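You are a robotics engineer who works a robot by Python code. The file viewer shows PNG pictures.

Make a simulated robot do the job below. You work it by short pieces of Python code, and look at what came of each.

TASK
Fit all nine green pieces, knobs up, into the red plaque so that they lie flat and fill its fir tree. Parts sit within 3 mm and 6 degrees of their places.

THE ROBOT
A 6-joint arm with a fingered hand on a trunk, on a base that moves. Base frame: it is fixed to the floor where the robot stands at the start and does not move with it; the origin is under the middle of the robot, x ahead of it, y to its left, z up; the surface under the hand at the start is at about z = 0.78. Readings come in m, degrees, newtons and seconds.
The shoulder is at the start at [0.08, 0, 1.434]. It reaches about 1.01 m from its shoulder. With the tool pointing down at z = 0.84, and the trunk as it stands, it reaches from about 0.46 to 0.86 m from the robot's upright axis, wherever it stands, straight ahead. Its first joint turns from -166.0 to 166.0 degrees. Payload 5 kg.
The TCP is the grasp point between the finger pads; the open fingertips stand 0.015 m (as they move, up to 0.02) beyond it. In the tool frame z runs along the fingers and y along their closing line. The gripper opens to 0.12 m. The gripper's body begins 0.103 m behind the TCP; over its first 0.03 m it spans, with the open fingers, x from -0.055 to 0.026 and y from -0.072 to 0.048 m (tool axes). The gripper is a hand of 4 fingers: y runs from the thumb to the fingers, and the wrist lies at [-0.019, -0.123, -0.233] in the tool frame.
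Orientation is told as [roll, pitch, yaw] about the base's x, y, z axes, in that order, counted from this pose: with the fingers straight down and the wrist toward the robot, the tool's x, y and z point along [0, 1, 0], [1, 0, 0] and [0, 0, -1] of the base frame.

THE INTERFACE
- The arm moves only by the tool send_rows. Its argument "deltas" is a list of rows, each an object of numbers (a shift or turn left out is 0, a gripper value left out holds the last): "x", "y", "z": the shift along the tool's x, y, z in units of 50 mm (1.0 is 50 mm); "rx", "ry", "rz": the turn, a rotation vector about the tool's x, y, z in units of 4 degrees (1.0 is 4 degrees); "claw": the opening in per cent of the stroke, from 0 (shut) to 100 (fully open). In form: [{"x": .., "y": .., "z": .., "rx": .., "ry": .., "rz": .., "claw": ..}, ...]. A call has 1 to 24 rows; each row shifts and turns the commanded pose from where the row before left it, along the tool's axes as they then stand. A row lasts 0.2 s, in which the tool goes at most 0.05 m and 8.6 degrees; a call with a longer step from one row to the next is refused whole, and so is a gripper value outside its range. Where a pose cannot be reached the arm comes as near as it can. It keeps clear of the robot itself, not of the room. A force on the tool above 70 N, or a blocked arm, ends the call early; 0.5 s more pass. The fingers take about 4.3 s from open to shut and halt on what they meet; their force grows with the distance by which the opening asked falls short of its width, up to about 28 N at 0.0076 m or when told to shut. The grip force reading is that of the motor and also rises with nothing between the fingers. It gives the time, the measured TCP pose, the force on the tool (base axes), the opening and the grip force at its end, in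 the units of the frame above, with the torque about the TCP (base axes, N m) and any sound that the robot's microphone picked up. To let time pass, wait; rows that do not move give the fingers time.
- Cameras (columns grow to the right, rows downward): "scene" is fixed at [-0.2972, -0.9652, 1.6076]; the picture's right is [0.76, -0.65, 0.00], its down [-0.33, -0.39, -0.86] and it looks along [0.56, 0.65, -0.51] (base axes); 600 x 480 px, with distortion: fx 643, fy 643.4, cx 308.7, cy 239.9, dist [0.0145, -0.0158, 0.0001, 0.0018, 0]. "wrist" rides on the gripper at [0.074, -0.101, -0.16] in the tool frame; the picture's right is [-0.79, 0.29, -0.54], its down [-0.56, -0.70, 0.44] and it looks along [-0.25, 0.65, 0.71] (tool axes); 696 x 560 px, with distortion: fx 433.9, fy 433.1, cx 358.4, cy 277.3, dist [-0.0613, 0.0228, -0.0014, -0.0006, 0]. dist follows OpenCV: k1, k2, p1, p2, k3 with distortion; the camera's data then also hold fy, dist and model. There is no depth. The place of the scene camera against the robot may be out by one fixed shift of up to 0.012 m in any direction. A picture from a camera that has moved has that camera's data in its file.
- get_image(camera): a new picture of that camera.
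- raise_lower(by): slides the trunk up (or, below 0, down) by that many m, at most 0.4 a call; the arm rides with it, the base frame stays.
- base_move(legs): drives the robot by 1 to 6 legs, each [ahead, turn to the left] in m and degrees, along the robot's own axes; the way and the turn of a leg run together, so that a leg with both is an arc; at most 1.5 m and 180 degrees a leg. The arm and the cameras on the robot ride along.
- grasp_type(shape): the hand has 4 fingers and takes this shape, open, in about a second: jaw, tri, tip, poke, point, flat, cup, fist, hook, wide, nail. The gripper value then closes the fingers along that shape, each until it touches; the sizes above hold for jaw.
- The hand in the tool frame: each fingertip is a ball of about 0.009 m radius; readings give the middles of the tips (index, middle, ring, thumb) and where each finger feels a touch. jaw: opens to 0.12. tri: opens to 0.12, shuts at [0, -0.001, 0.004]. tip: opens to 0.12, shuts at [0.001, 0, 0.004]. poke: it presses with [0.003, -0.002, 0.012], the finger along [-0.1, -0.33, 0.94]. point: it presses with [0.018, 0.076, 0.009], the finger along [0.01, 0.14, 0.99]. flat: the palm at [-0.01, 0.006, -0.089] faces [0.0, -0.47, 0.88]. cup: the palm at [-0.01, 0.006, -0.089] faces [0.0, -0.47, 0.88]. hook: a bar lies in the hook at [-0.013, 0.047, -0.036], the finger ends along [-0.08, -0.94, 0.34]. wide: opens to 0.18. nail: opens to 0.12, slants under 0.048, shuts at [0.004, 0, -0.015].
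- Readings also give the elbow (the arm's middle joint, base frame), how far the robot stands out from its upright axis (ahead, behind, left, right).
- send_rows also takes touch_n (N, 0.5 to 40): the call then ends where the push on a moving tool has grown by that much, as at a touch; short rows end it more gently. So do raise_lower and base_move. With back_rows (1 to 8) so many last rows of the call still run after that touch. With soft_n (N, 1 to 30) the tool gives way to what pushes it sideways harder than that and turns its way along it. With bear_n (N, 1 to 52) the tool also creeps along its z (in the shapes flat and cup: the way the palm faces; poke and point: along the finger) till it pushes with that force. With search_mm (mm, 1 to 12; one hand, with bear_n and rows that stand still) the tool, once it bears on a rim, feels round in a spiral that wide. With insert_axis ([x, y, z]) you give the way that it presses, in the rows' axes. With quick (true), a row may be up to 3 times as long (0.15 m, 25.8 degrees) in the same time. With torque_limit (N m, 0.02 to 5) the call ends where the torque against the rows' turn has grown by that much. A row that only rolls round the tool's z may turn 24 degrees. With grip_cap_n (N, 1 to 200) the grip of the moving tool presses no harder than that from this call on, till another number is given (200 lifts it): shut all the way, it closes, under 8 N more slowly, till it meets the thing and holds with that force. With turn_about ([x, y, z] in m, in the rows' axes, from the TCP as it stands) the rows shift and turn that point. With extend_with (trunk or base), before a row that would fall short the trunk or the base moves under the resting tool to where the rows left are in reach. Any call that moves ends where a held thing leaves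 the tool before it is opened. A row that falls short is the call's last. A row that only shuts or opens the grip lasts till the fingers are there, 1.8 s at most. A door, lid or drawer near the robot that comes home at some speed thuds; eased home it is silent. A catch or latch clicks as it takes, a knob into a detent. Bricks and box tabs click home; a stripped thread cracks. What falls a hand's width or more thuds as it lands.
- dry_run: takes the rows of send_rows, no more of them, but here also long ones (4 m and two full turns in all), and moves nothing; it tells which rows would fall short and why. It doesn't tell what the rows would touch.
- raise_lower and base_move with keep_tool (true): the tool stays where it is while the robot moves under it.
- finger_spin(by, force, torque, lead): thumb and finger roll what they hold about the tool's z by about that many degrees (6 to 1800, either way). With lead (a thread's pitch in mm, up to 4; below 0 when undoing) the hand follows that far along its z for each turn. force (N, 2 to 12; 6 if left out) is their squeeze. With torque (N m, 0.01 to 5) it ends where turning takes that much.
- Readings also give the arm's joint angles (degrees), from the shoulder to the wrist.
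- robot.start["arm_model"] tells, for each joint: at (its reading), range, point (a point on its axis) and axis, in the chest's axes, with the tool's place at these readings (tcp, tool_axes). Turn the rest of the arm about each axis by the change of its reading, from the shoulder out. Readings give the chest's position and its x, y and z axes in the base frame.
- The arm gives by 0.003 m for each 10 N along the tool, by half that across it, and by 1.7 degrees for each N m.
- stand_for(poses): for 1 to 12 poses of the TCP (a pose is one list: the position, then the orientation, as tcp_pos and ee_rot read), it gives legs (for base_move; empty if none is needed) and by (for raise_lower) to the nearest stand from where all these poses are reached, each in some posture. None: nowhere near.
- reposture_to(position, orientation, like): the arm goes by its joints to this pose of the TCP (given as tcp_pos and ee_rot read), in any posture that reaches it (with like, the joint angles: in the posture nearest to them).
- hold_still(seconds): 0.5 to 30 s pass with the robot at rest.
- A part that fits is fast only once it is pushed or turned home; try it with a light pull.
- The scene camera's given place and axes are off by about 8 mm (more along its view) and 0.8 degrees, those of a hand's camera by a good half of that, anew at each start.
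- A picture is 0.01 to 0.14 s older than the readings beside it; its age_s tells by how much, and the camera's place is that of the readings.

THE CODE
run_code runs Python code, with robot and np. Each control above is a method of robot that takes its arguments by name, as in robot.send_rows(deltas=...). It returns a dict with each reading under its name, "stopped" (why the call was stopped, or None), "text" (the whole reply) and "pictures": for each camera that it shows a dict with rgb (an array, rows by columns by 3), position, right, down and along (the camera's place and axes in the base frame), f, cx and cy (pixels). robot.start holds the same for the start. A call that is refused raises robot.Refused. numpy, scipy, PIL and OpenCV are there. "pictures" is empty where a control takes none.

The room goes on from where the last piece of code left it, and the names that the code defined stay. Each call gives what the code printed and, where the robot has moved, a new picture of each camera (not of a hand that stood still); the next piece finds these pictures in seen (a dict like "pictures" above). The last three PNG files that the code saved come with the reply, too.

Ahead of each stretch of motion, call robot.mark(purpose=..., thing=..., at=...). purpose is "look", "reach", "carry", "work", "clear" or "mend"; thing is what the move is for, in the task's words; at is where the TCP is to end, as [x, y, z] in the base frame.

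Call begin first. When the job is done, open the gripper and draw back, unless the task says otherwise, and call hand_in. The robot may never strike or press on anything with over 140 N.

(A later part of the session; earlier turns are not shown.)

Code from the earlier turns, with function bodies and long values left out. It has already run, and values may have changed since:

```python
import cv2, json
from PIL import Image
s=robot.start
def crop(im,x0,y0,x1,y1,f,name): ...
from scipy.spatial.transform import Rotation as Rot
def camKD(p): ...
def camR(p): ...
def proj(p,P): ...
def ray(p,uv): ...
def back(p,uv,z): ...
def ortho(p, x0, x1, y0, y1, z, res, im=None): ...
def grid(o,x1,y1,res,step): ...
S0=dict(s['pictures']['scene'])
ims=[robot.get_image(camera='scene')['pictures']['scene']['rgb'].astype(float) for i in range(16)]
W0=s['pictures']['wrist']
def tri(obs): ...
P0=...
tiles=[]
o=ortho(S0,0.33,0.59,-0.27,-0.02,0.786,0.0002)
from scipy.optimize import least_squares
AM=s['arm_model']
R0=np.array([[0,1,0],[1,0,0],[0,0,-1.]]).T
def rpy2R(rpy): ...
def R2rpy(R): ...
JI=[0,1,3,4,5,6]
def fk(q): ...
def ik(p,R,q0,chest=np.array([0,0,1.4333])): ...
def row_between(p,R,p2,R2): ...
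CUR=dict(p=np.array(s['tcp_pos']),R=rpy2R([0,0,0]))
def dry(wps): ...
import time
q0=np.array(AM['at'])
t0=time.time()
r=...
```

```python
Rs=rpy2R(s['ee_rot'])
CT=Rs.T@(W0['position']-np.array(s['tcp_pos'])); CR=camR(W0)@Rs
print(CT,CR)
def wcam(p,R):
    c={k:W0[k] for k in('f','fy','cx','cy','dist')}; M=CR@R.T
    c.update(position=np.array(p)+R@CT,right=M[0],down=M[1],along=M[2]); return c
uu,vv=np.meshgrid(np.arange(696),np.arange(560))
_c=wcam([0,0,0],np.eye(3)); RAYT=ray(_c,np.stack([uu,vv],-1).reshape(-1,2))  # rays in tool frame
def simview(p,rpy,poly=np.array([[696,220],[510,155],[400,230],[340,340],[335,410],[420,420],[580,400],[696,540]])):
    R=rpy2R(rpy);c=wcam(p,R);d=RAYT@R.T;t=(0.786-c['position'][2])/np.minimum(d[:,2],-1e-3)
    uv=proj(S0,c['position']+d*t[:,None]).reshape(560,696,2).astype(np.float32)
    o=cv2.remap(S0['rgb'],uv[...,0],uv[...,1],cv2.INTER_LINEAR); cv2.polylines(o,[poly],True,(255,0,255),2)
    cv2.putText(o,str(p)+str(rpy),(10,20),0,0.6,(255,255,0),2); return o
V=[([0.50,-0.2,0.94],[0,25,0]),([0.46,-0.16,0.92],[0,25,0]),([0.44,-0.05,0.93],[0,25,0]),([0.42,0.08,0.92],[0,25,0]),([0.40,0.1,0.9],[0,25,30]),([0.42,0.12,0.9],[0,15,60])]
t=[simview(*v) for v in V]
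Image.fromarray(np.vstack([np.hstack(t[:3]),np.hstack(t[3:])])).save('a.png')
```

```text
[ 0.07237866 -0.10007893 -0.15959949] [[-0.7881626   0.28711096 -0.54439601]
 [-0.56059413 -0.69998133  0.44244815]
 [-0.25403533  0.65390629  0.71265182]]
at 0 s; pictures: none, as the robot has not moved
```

View /workdir/runs/start0/a.png

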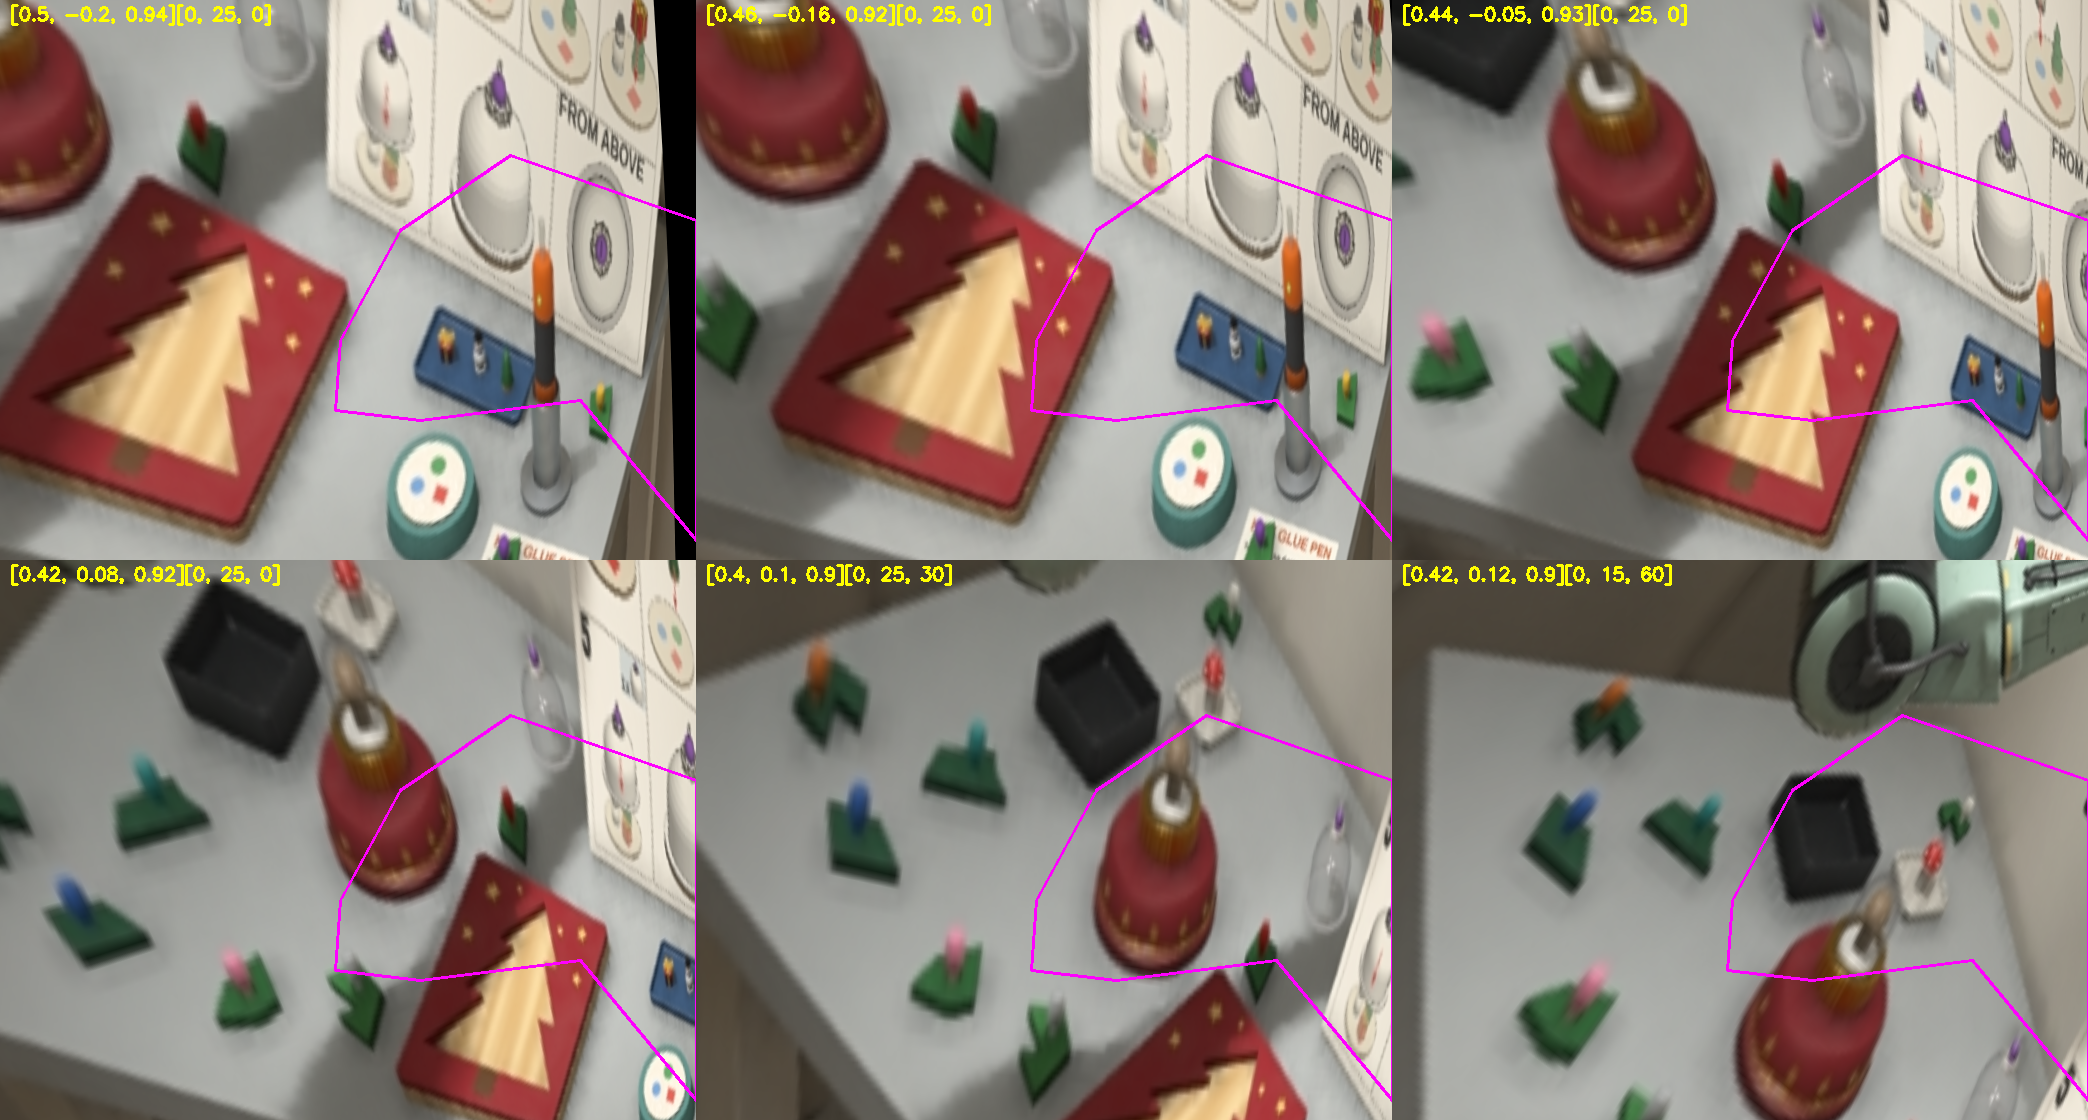

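```python
from scipy.spatial.transform import Slerp
from scipy.interpolate import PchipInterpolator
LOG=[];VIEWS={}
def show(r):
    print({k:r[k] for k in r if k not in('text','pictures','chest axes','stands out','elbow','trunk travel left (down, up)','shape')})
def plan(wps,vmax=0.04,wmax=7.5,blend=0.04,p0=None,R0_=None,nmin=2):
    """wps: list of (pos,rpy). smooth path in (xyz,rpy) with rounded corners and eased ends"""
    p0=CUR['p'] if p0 is None else p0; e0=CUR['e'] if R0_ is None else R0_
    K=np.array([np.r_[p0,e0]]+[np.r_[p,e] for p,e in wps],float)
    pts=[K[0]]
    for i in range(1,len(K)-1):
        la=np.linalg.norm(K[i,:3]-K[i-1,:3]);lb=np.linalg.norm(K[i+1,:3]-K[i,:3])
        bl=blend[i-1] if hasattr(blend,'__len__') else blend
        a=K[i]+(K[i-1]-K[i])*min(0.5,bl/max(la,1e-6)); b=K[i]+(K[i+1]-K[i])*min(0.5,bl/max(lb,1e-6))
        pts+=list(np.linspace(pts[-1],a,30)[1:])
        for t in np.linspace(0,1,30)[1:]: pts.append((1-t)**2*a+2*t*(1-t)*K[i]+t*t*b)
    pts+=list(np.linspace(pts[-1],K[-1],30)[1:]); pts=np.array(pts)
    Rr=Rot.from_euler('xyz',pts[:,3:],degrees=True)
    dl=np.linalg.norm(np.diff(pts[:,:3],axis=0),axis=1)/vmax; da=np.degrees((Rr[:-1].inv()*Rr[1:]).magnitude())/wmax
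    sl=np.r_[0,np.cumsum(np.maximum(np.maximum(dl,da),1e-9))]; L=sl[-1]
    n=nmin
    while True:
        w=np.array([min(1,(i+0.75)/2.5,(n-i-0.25)/2.5) for i in range(n)])
        if w.sum()>=L: break
        n+=1
    ss=np.cumsum(w)/w.sum()*L
    return np.stack([np.interp(ss,sl,pts[:,j]) for j in range(6)],1)
def torows(P,claw=None):
    p,R=CUR['p'],rpy2R(CUR['e']);rows=[]
    for k in P:
        R2=rpy2R(k[3:]);rows.append(row_between(p,R,k[:3],R2));p,R=k[:3],R2
    if claw is not None:
        if isinstance(claw,dict):
            for i,c in claw.items(): rows[min(i,len(rows)-1)]['claw']=float(c)
        else: rows[0]['claw']=float(claw)
    return rows
def unwrap_to(e,ref):
    e=np.array(e,float); e[2]=ref[2]+(e[2]-ref[2]+180)%360-180; return e
def go(wps,claw=None,check=True,quiet=False,vmax=0.04,wmax=7.5,blend=0.04,nmin=2,**kw):
    global LAST
    P=plan(wps,vmax,wmax,blend,nmin=nmin); rows=torows(P,claw)
    nch=int(np.ceil(len(rows)/24)); assert nch==1,len(rows)
    if check:
        d=robot.dry_run(deltas=rows)
        assert 'every row' in d['text'],d['text']
    r=robot.send_rows(deltas=rows,**kw); LAST=r
    if r['stopped']:
        print('STOPPED',r['stopped']); CUR['p']=np.array(r['tcp_pos']);CUR['e']=unwrap_to(r['ee_rot'],P[-1,3:])
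    else: CUR['p']=P[-1,:3].copy();CUR['e']=P[-1,3:].copy()
    CUR['R']=rpy2R(CUR['e'])
    LOG.append((P[-1].copy(),{k:v for k,v in r.items() if k!='pictures'}))
    if not quiet:
        print('rows',len(rows),'err mm',((np.array(r['tcp_pos'])-P[-1,:3])*1000).round(1),'deg',(unwrap_to(r['ee_rot'],P[-1,3:])-P[-1,3:]).round(2)); show(r)
    return r
def snap(name,n=6,cam='wrist'):
    ps=[robot.get_image(camera=cam)['pictures'][cam] for i in range(n)]
    p=dict(ps[-1]); p['rgb']=np.mean([q['rgb'] for q in ps],0).round().astype(np.uint8)
    p['tcp']=np.array(LAST['tcp_pos']);p['rot']=np.array(LAST['ee_rot']);p['cmd']=np.r_[CUR['p'],CUR['e']];p['tips']=np.array(LAST['fingertips']);p['q']=LAST['joint angles'];p['width']=LAST['width']
    VIEWS[name]=p; return p
CUR=dict(p=np.array([0.7102,-0.0749,1.0396]),e=np.zeros(3),R=rpy2R([0,0,0]))
LAST=s; snap('start')
P=plan([([0.47,-0.16,0.92],[0,25,0])]); print(robot.dry_run(deltas=torows(P))['text'])
robot.mark(purpose='look',thing='red plaque and green pieces',at=[0.47,-0.16,0.92])
r=robot.grasp_type(shape='tip'); show(r)
r=go([([0.47,-0.16,0.92],[0,25,0])],claw=25)
A=snap('A')
R=rpy2R(A['rot']);print(R.T@(A['position']-A['tcp']),camR(A)@R)
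```

```text
every row is in reach
fingertips at the last pose, as now bent (base frame): [[0.53, -0.152, 0.888], [0.531, -0.174, 0.886], [0.533, -0.196, 0.891], [0.407, -0.16, 0.947]]
{'stopped': None, 't': 0.9, 'tcp_pos': [0.7098, -0.0748, 1.0396], 'ee_rot': [0.1, 0.1, 0.0], 'contact_force': [-0.1, 0.3, -0.6], 'torque': [-0.02, 0.02, 0.02], 'width': 0.1159, 'gripper_force': 0.0, 'fingertips': [[0.0003, 0.0636, 0.0049], [-0.0126, -0.0036, -0.0503], [-0.0323, -0.0079, -0.0633], [0.0, -0.0698, 0.0013]], 'joint angles': [10.5, 28.0, 0.0, 100.2, 6.3, -91.7, -8.2], 'robot x, y, heading': [-0.0012, 0.0017, 0.2], 'chest position': [-0.0001, -0.0007, 1.4333]}
rows 10 err mm [-0.9  1.1 -0.2] deg [ 0.1 -0.1  0. ]
{'stopped': None, 't': 3.4, 'tcp_pos': [0.4691, -0.1589, 0.9198], 'ee_rot': [0.1, 24.9, 0.0], 'contact_force': [0.7, -0.1, 0.9], 'torque': [0.01, 0.0, 0.03], 'width': 0.0264, 'gripper_force': 0.1, 'fingertips': [[0.002, 0.0225, 0.0043], [-0.0111, -0.0044, -0.0556], [-0.0328, -0.008, -0.0656], [-0.0004, -0.025, 0.0022]], 'joint angles': [25.4, 9.8, 0.0, 111.7, 5.6, -110.4, -22.9], "joints allow a turn about the tool's z of": [60.0, -20.0], 'robot x, y, heading': [-0.0012, 0.0017, 0.2], 'chest position': [-0.0002, -0.0008, 1.4333]}
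[ 0.07218089 -0.09943042 -0.16087663] [[-0.78939761  0.28763964 -0.54232357]
 [-0.55960672 -0.70036316  0.44309341]
 [-0.25237222  0.65326479  0.71383007]]
at 3 s; pictures: scene, wrist
```

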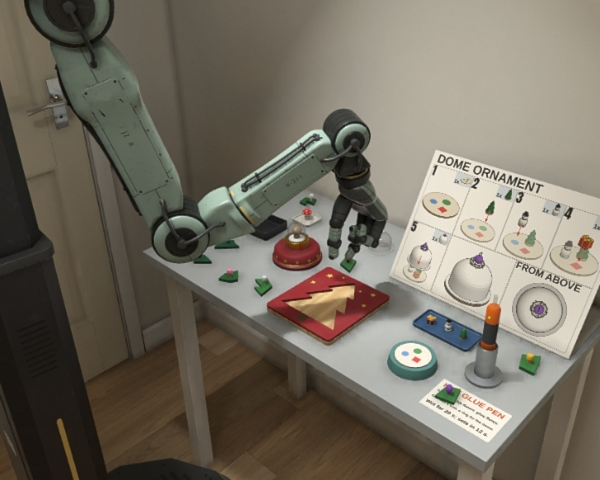

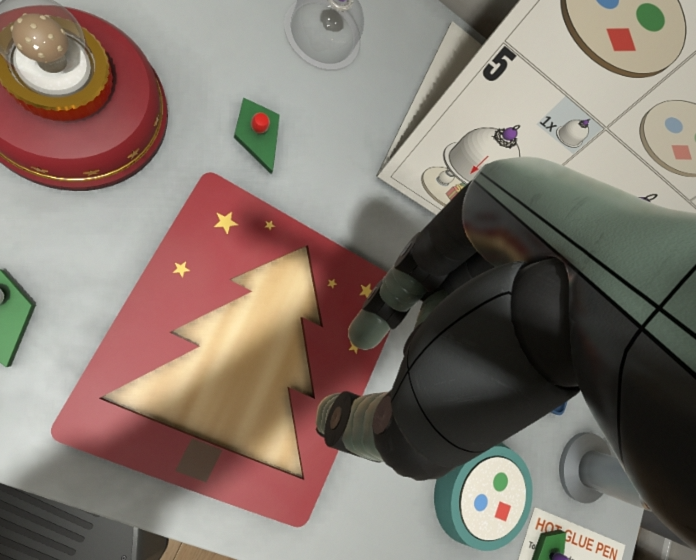

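```python
for k,v in VIEWS.items():
    R=rpy2R(v['cmd'][3:]);print(k,R.T@(v['position']-v['cmd'][:3]),(camR(v)@R).round(4))
crop(A['rgb'],215,85,305,185,10,'a.png')
crop(A['rgb'],80,225,420,500,4,'b.png')
o=ortho(A,0.31,0.63,-0.27,-0.02,0.79,0.00025)
Image.fromarray(grid(o,0.63,-0.02,0.00025,0.01)).save('c.png')
```

```text
start [ 0.0722 -0.1001 -0.1597] [[-0.7891  0.2881 -0.5425]
 [-0.5598 -0.7008  0.4422]
 [-0.2528  0.6527  0.7142]]
A [ 0.073      -0.10044242 -0.16026697] [[-0.7903  0.2867 -0.5414]
 [-0.5588 -0.6996  0.4453]
 [-0.2511  0.6545  0.7131]]
at 3 s; pictures: a.png, b.png, c.png
```

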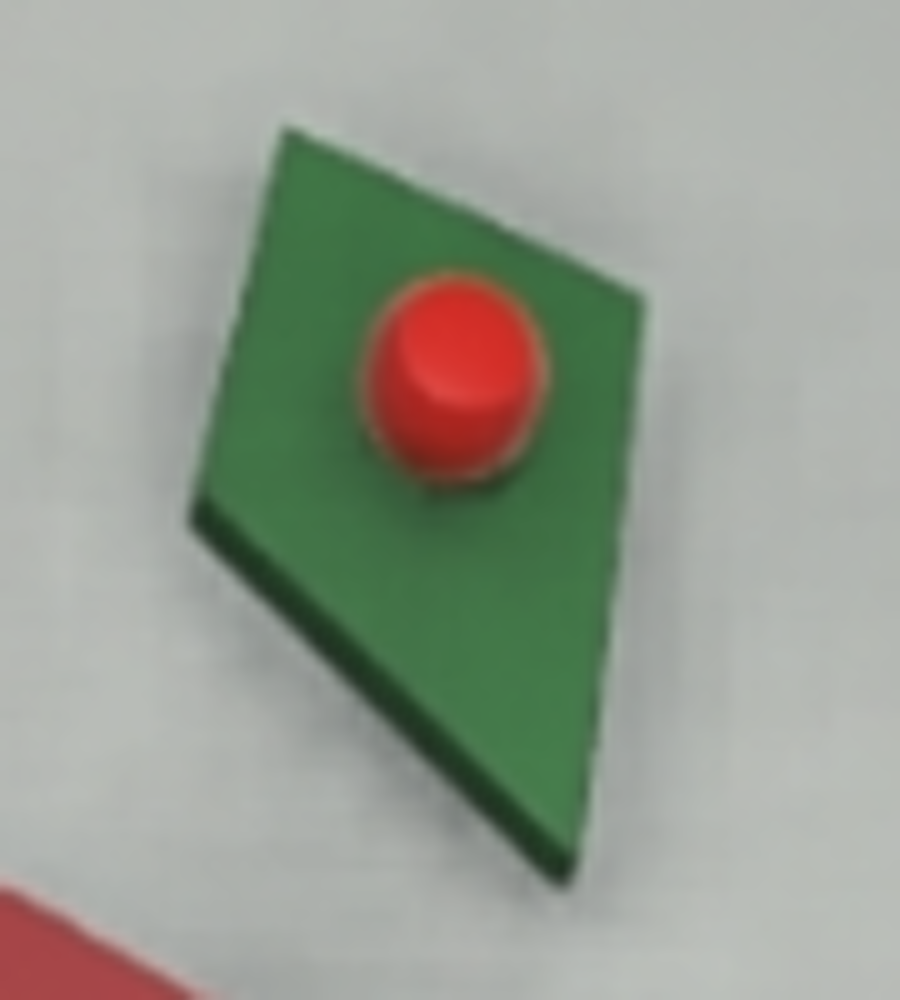

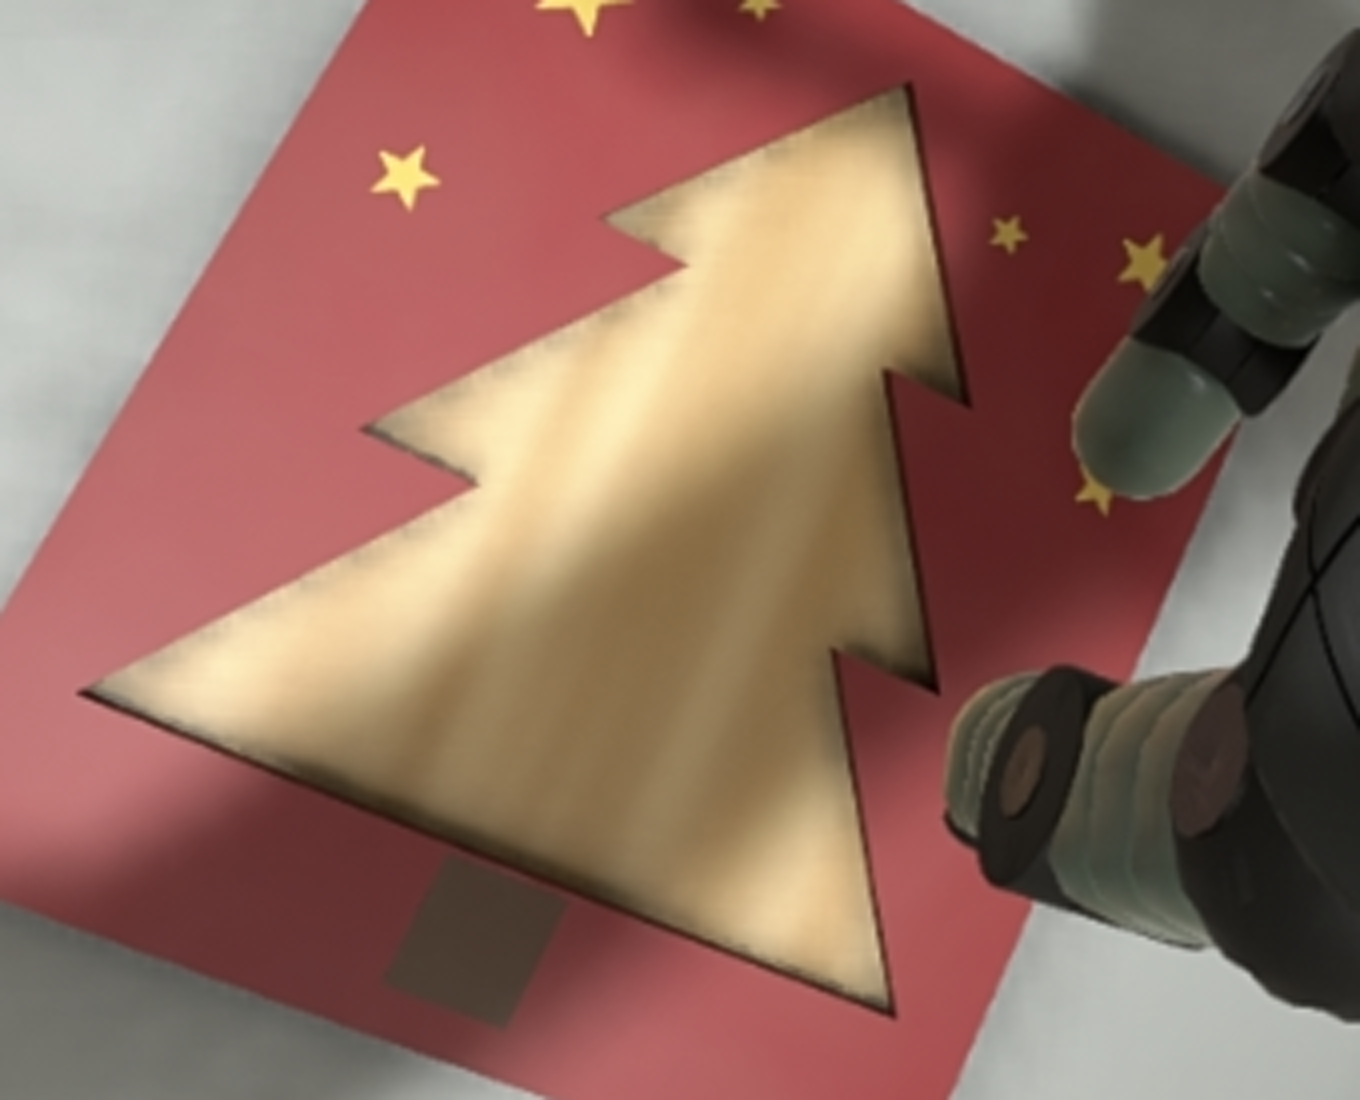

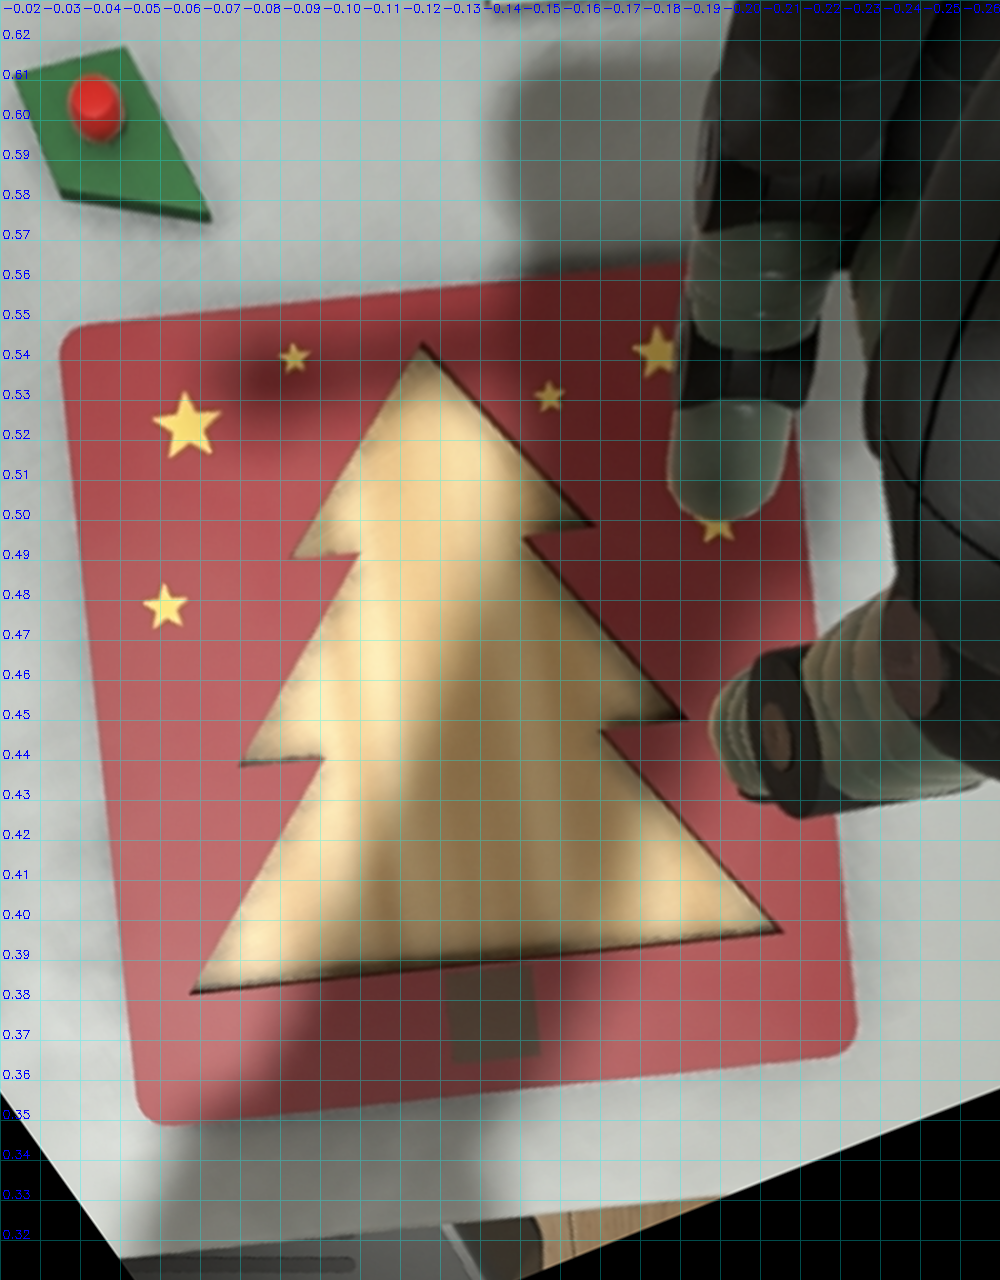

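```python
HP=np.array([[696,215],[520,156],[480,165],[405,245],[350,325],[352,348],[380,345],[400,330],[392,392],[335,392],[316,420],[330,445],[410,478],[470,455],[570,395],[640,510],[696,545]])
V=[([0.40,0.07,0.91],[0,25,30]),([0.41,0.06,0.92],[0,25,20]),([0.40,0.06,0.92],[0,20,30]),([0.40,0.08,0.92],[0,20,45]),([0.39,0.1,0.91],[0,20,50]),([0.40,0.09,0.92],[10,20,40])]
t=[simview(*v,poly=HP) for v in V]
Image.fromarray(np.vstack([np.hstack(t[:3]),np.hstack(t[3:])])).resize((1566,840)).save('a.png')
for v in V:
    print(v,robot.dry_run(deltas=torows(plan([v])))['text'][:100], ik(np.array(v[0]),rpy2R(v[1]),LAST['joint angles'])[0].round())
```

```text
([0.4, 0.07, 0.91], [0, 25, 30]) every row is in reach
fingertips at the last pose, as now bent (base frame): [[0.416, 0.081, 0.896], [  -8.   -3.    0.  126.    5. -111.  -20.]
([0.41, 0.06, 0.92], [0, 25, 20]) every row is in reach
fingertips at the last pose, as now bent (base frame): [[0.428, 0.068, 0.906], [  -7.   -2.    0.  126.    3. -112.  -12.]
([0.4, 0.06, 0.92], [0, 20, 30]) every row is in reach
fingertips at the last pose, as now bent (base frame): [[0.417, 0.071, 0.907], [  -5.   -6.    0.  130.    8. -108.  -22.]
([0.4, 0.08, 0.92], [0, 20, 45]) every row is in reach
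fingertips at the last pose, as now bent (base frame): [[0.414, 0.095, 0.907], [  -8.   -4.    0.  128.   11. -110.  -33.]
([0.39, 0.1, 0.91], [0, 20, 50]) every row is in reach
fingertips at the last pose, as now bent (base frame): [[0.402, 0.116, 0.897], [ -11.   -6.    0.  127.   11. -108.  -34.]
([0.4, 0.09, 0.92], [10, 20, 40]) every row is in reach
fingertips at the last pose, as now bent (base frame): [[0.415, 0.105, 0.908], [  -3.   -2.    0.  125.   18. -112.  -23.]
at 3 s; pictures: scene, wrist, a.png
```

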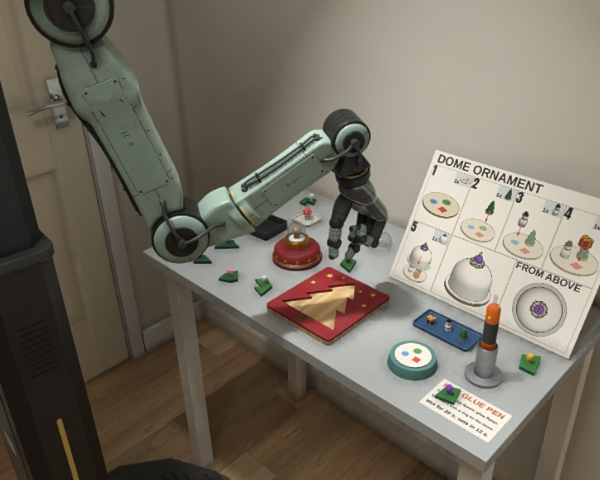

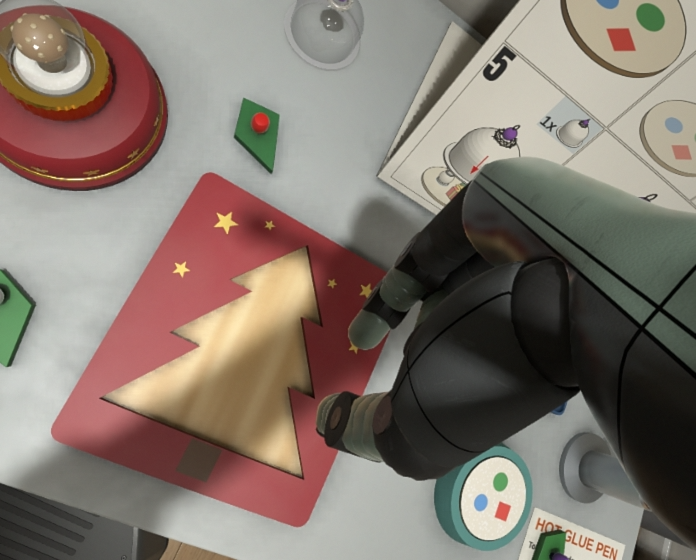

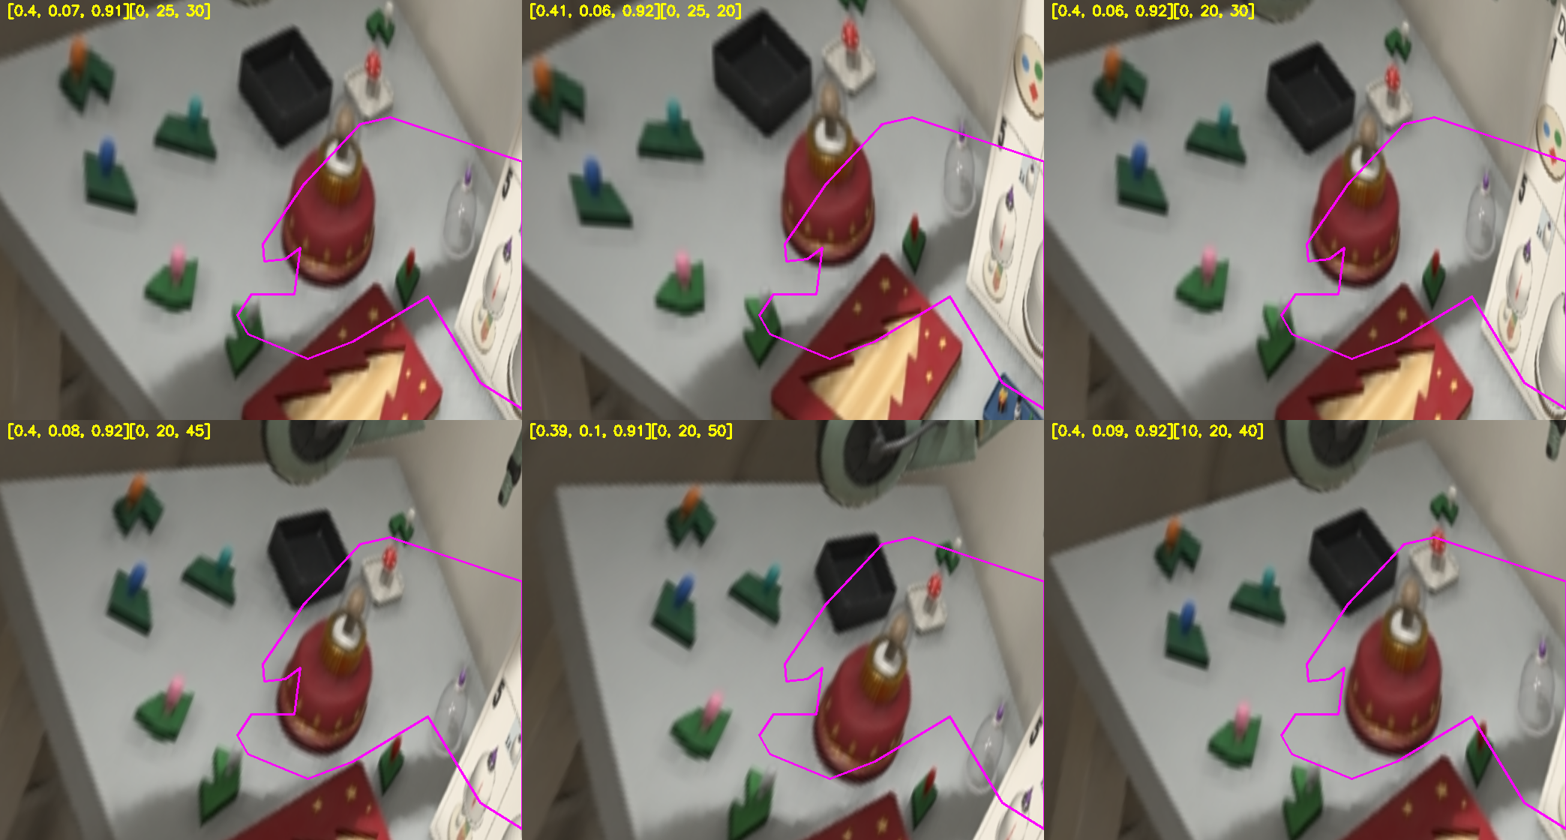

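```python
robot.mark(purpose='look',thing='green pieces on the left',at=[0.40,0.06,0.91])
r=go([([0.40,0.06,0.91],[0,23,35])])
B=snap('B')
v=B;R=rpy2R(v['cmd'][3:]);print(R.T@(v['position']-v['cmd'][:3]),(camR(v)@R).round(4))
R=rpy2R(v['rot']);print(R.T@(v['position']-v['tcp']),(camR(v)@R).round(4))
o=ortho(B,0.29,0.48,-0.05,0.33,0.786,0.00025)
Image.fromarray(grid(o,0.48,0.33,0.00025,0.01)).save('c.png')
```

```text
rows 8 err mm [0.2 0.  0.2] deg [-0.1  0.3  0.2]
{'stopped': None, 't': 5.4, 'tcp_pos': [0.4002, 0.06, 0.9102], 'ee_rot': [-0.1, 23.3, 35.2], 'contact_force': [0.0, -0.3, 0.3], 'torque': [0.02, 0.0, -0.01], 'width': 0.0287, 'gripper_force': 0.1, 'fingertips': [[0.001, 0.0234, 0.0056], [-0.0111, -0.0044, -0.0556], [-0.0328, -0.008, -0.0656], [-0.0004, -0.025, 0.0022]], 'joint angles': [-6.0, -4.4, 0.0, 126.6, 6.9, -110.0, -26.2], "joints allow a turn about the tool's z of": [60.0, -10.0], 'robot x, y, heading': [-0.0012, 0.0017, 0.2], 'chest position': [-0.0001, -0.0007, 1.4333]}
[ 0.07374332 -0.10147542 -0.16094472] [[-0.7864  0.2933 -0.5436]
 [-0.5634 -0.7014  0.4366]
 [-0.2532  0.6496  0.7169]]
[ 0.07368487 -0.10215113 -0.1603936 ] [[-0.789   0.288  -0.5427]
 [-0.5598 -0.7009  0.442 ]
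 [-0.2531  0.6525  0.7143]]
at 5 s; pictures: scene, wrist, c.png
```

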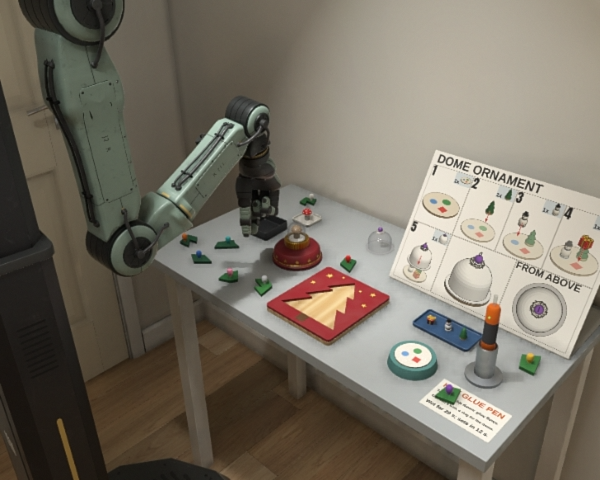

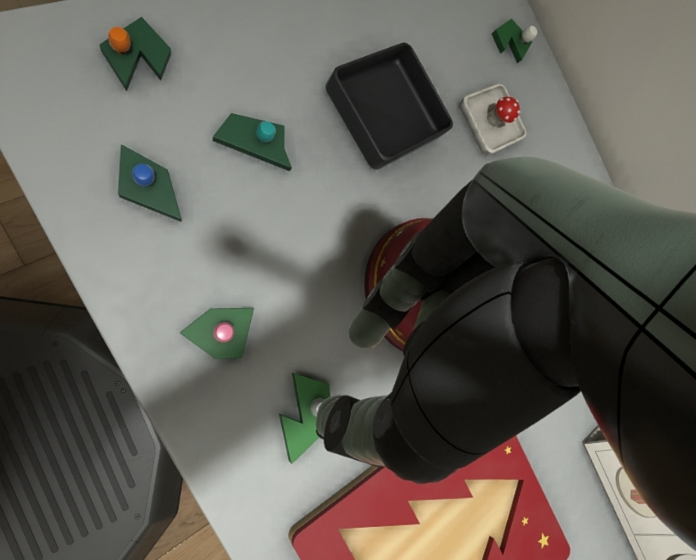

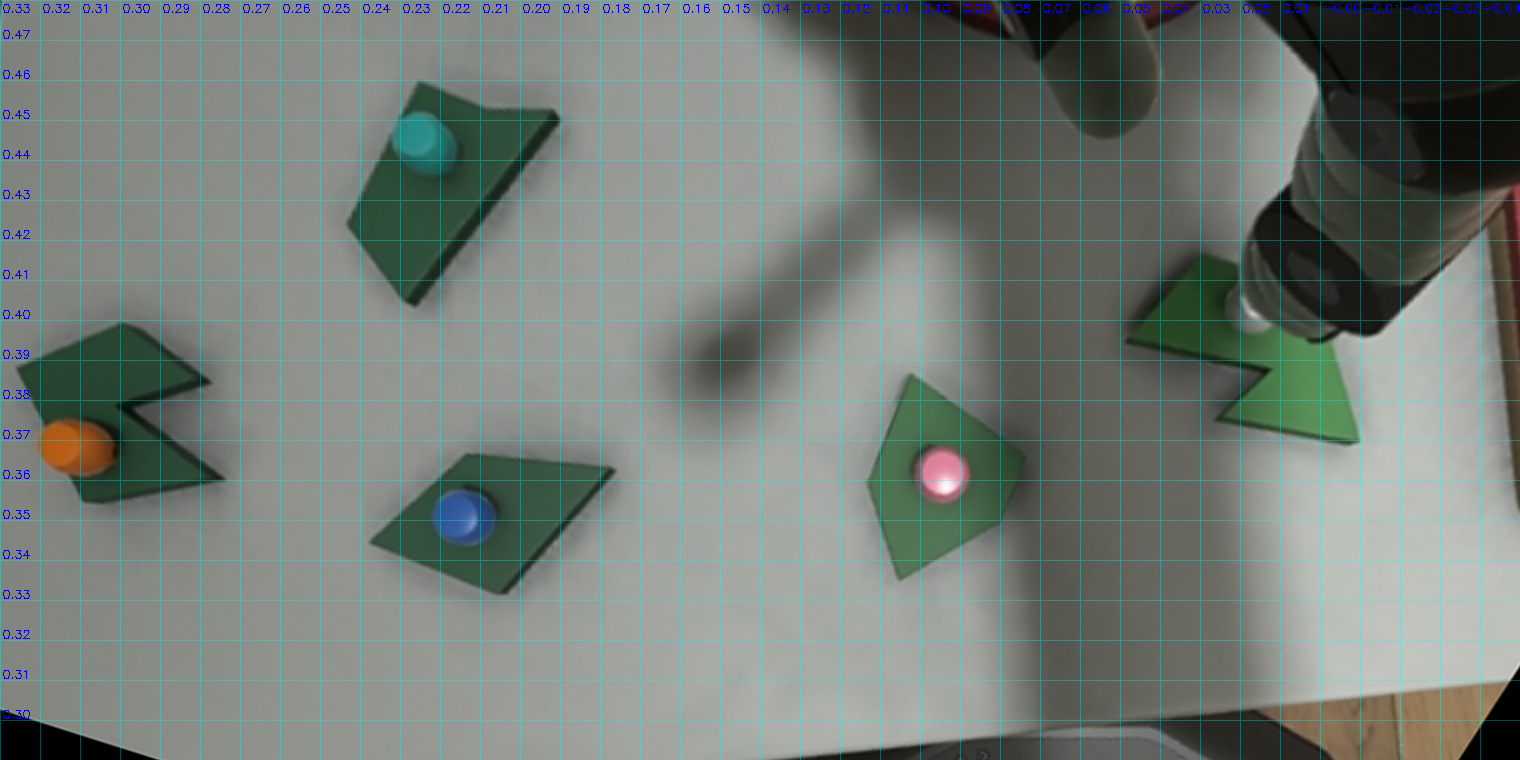

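```python
def tile(v,cx,cy,h=45,f=6,im=None):
    im=v['rgb'] if im is None else im
    M=np.array([[f,0,-(cx-h)*f],[0,f,-(cy-h)*f]],float)
    o=cv2.warpAffine(im,M,(2*h*f,2*h*f),flags=cv2.INTER_CUBIC)
    for u in range((cx-h+9)//10*10,cx+h,10):
        X=(u-cx+h)*f;cv2.line(o,(X,0),(X,8),(255,255,0),1);cv2.putText(o,str(u),(X-12,20),0,0.4,(255,255,0),1)
    for u in range((cy-h+9)//10*10,cy+h,10):
        X=(u-cy+h)*f;cv2.line(o,(0,X),(8,X),(255,255,0),1);cv2.putText(o,str(u),(10,X+4),0,0.4,(255,255,0),1)
    return o
t=[tile(B,135,55),tile(B,252,140),tile(B,150,182),tile(B,218,332),tile(B,305,418,54,5),tile(B,514,40,27,10)]
Image.fromarray(np.vstack([np.hstack(t[:3]),np.hstack(t[3:])])).save('a.png')
t=[tile(A,30,316,54,5),tile(A,550,535,27,10),tile(VIEWS['start'],90,535,27,10),tile(S0,530,363,18,15),tile(S0,448,394,18,15),tile(S0,308,200,18,15)]
Image.fromarray(np.vstack([np.hstack(t[:3]),np.hstack(t[3:])])).save('b.png')
crop(B['rgb'],280,420,580,560,5,'c.png')
```

```text
at 5 s; pictures: a.png, b.png, c.png
```

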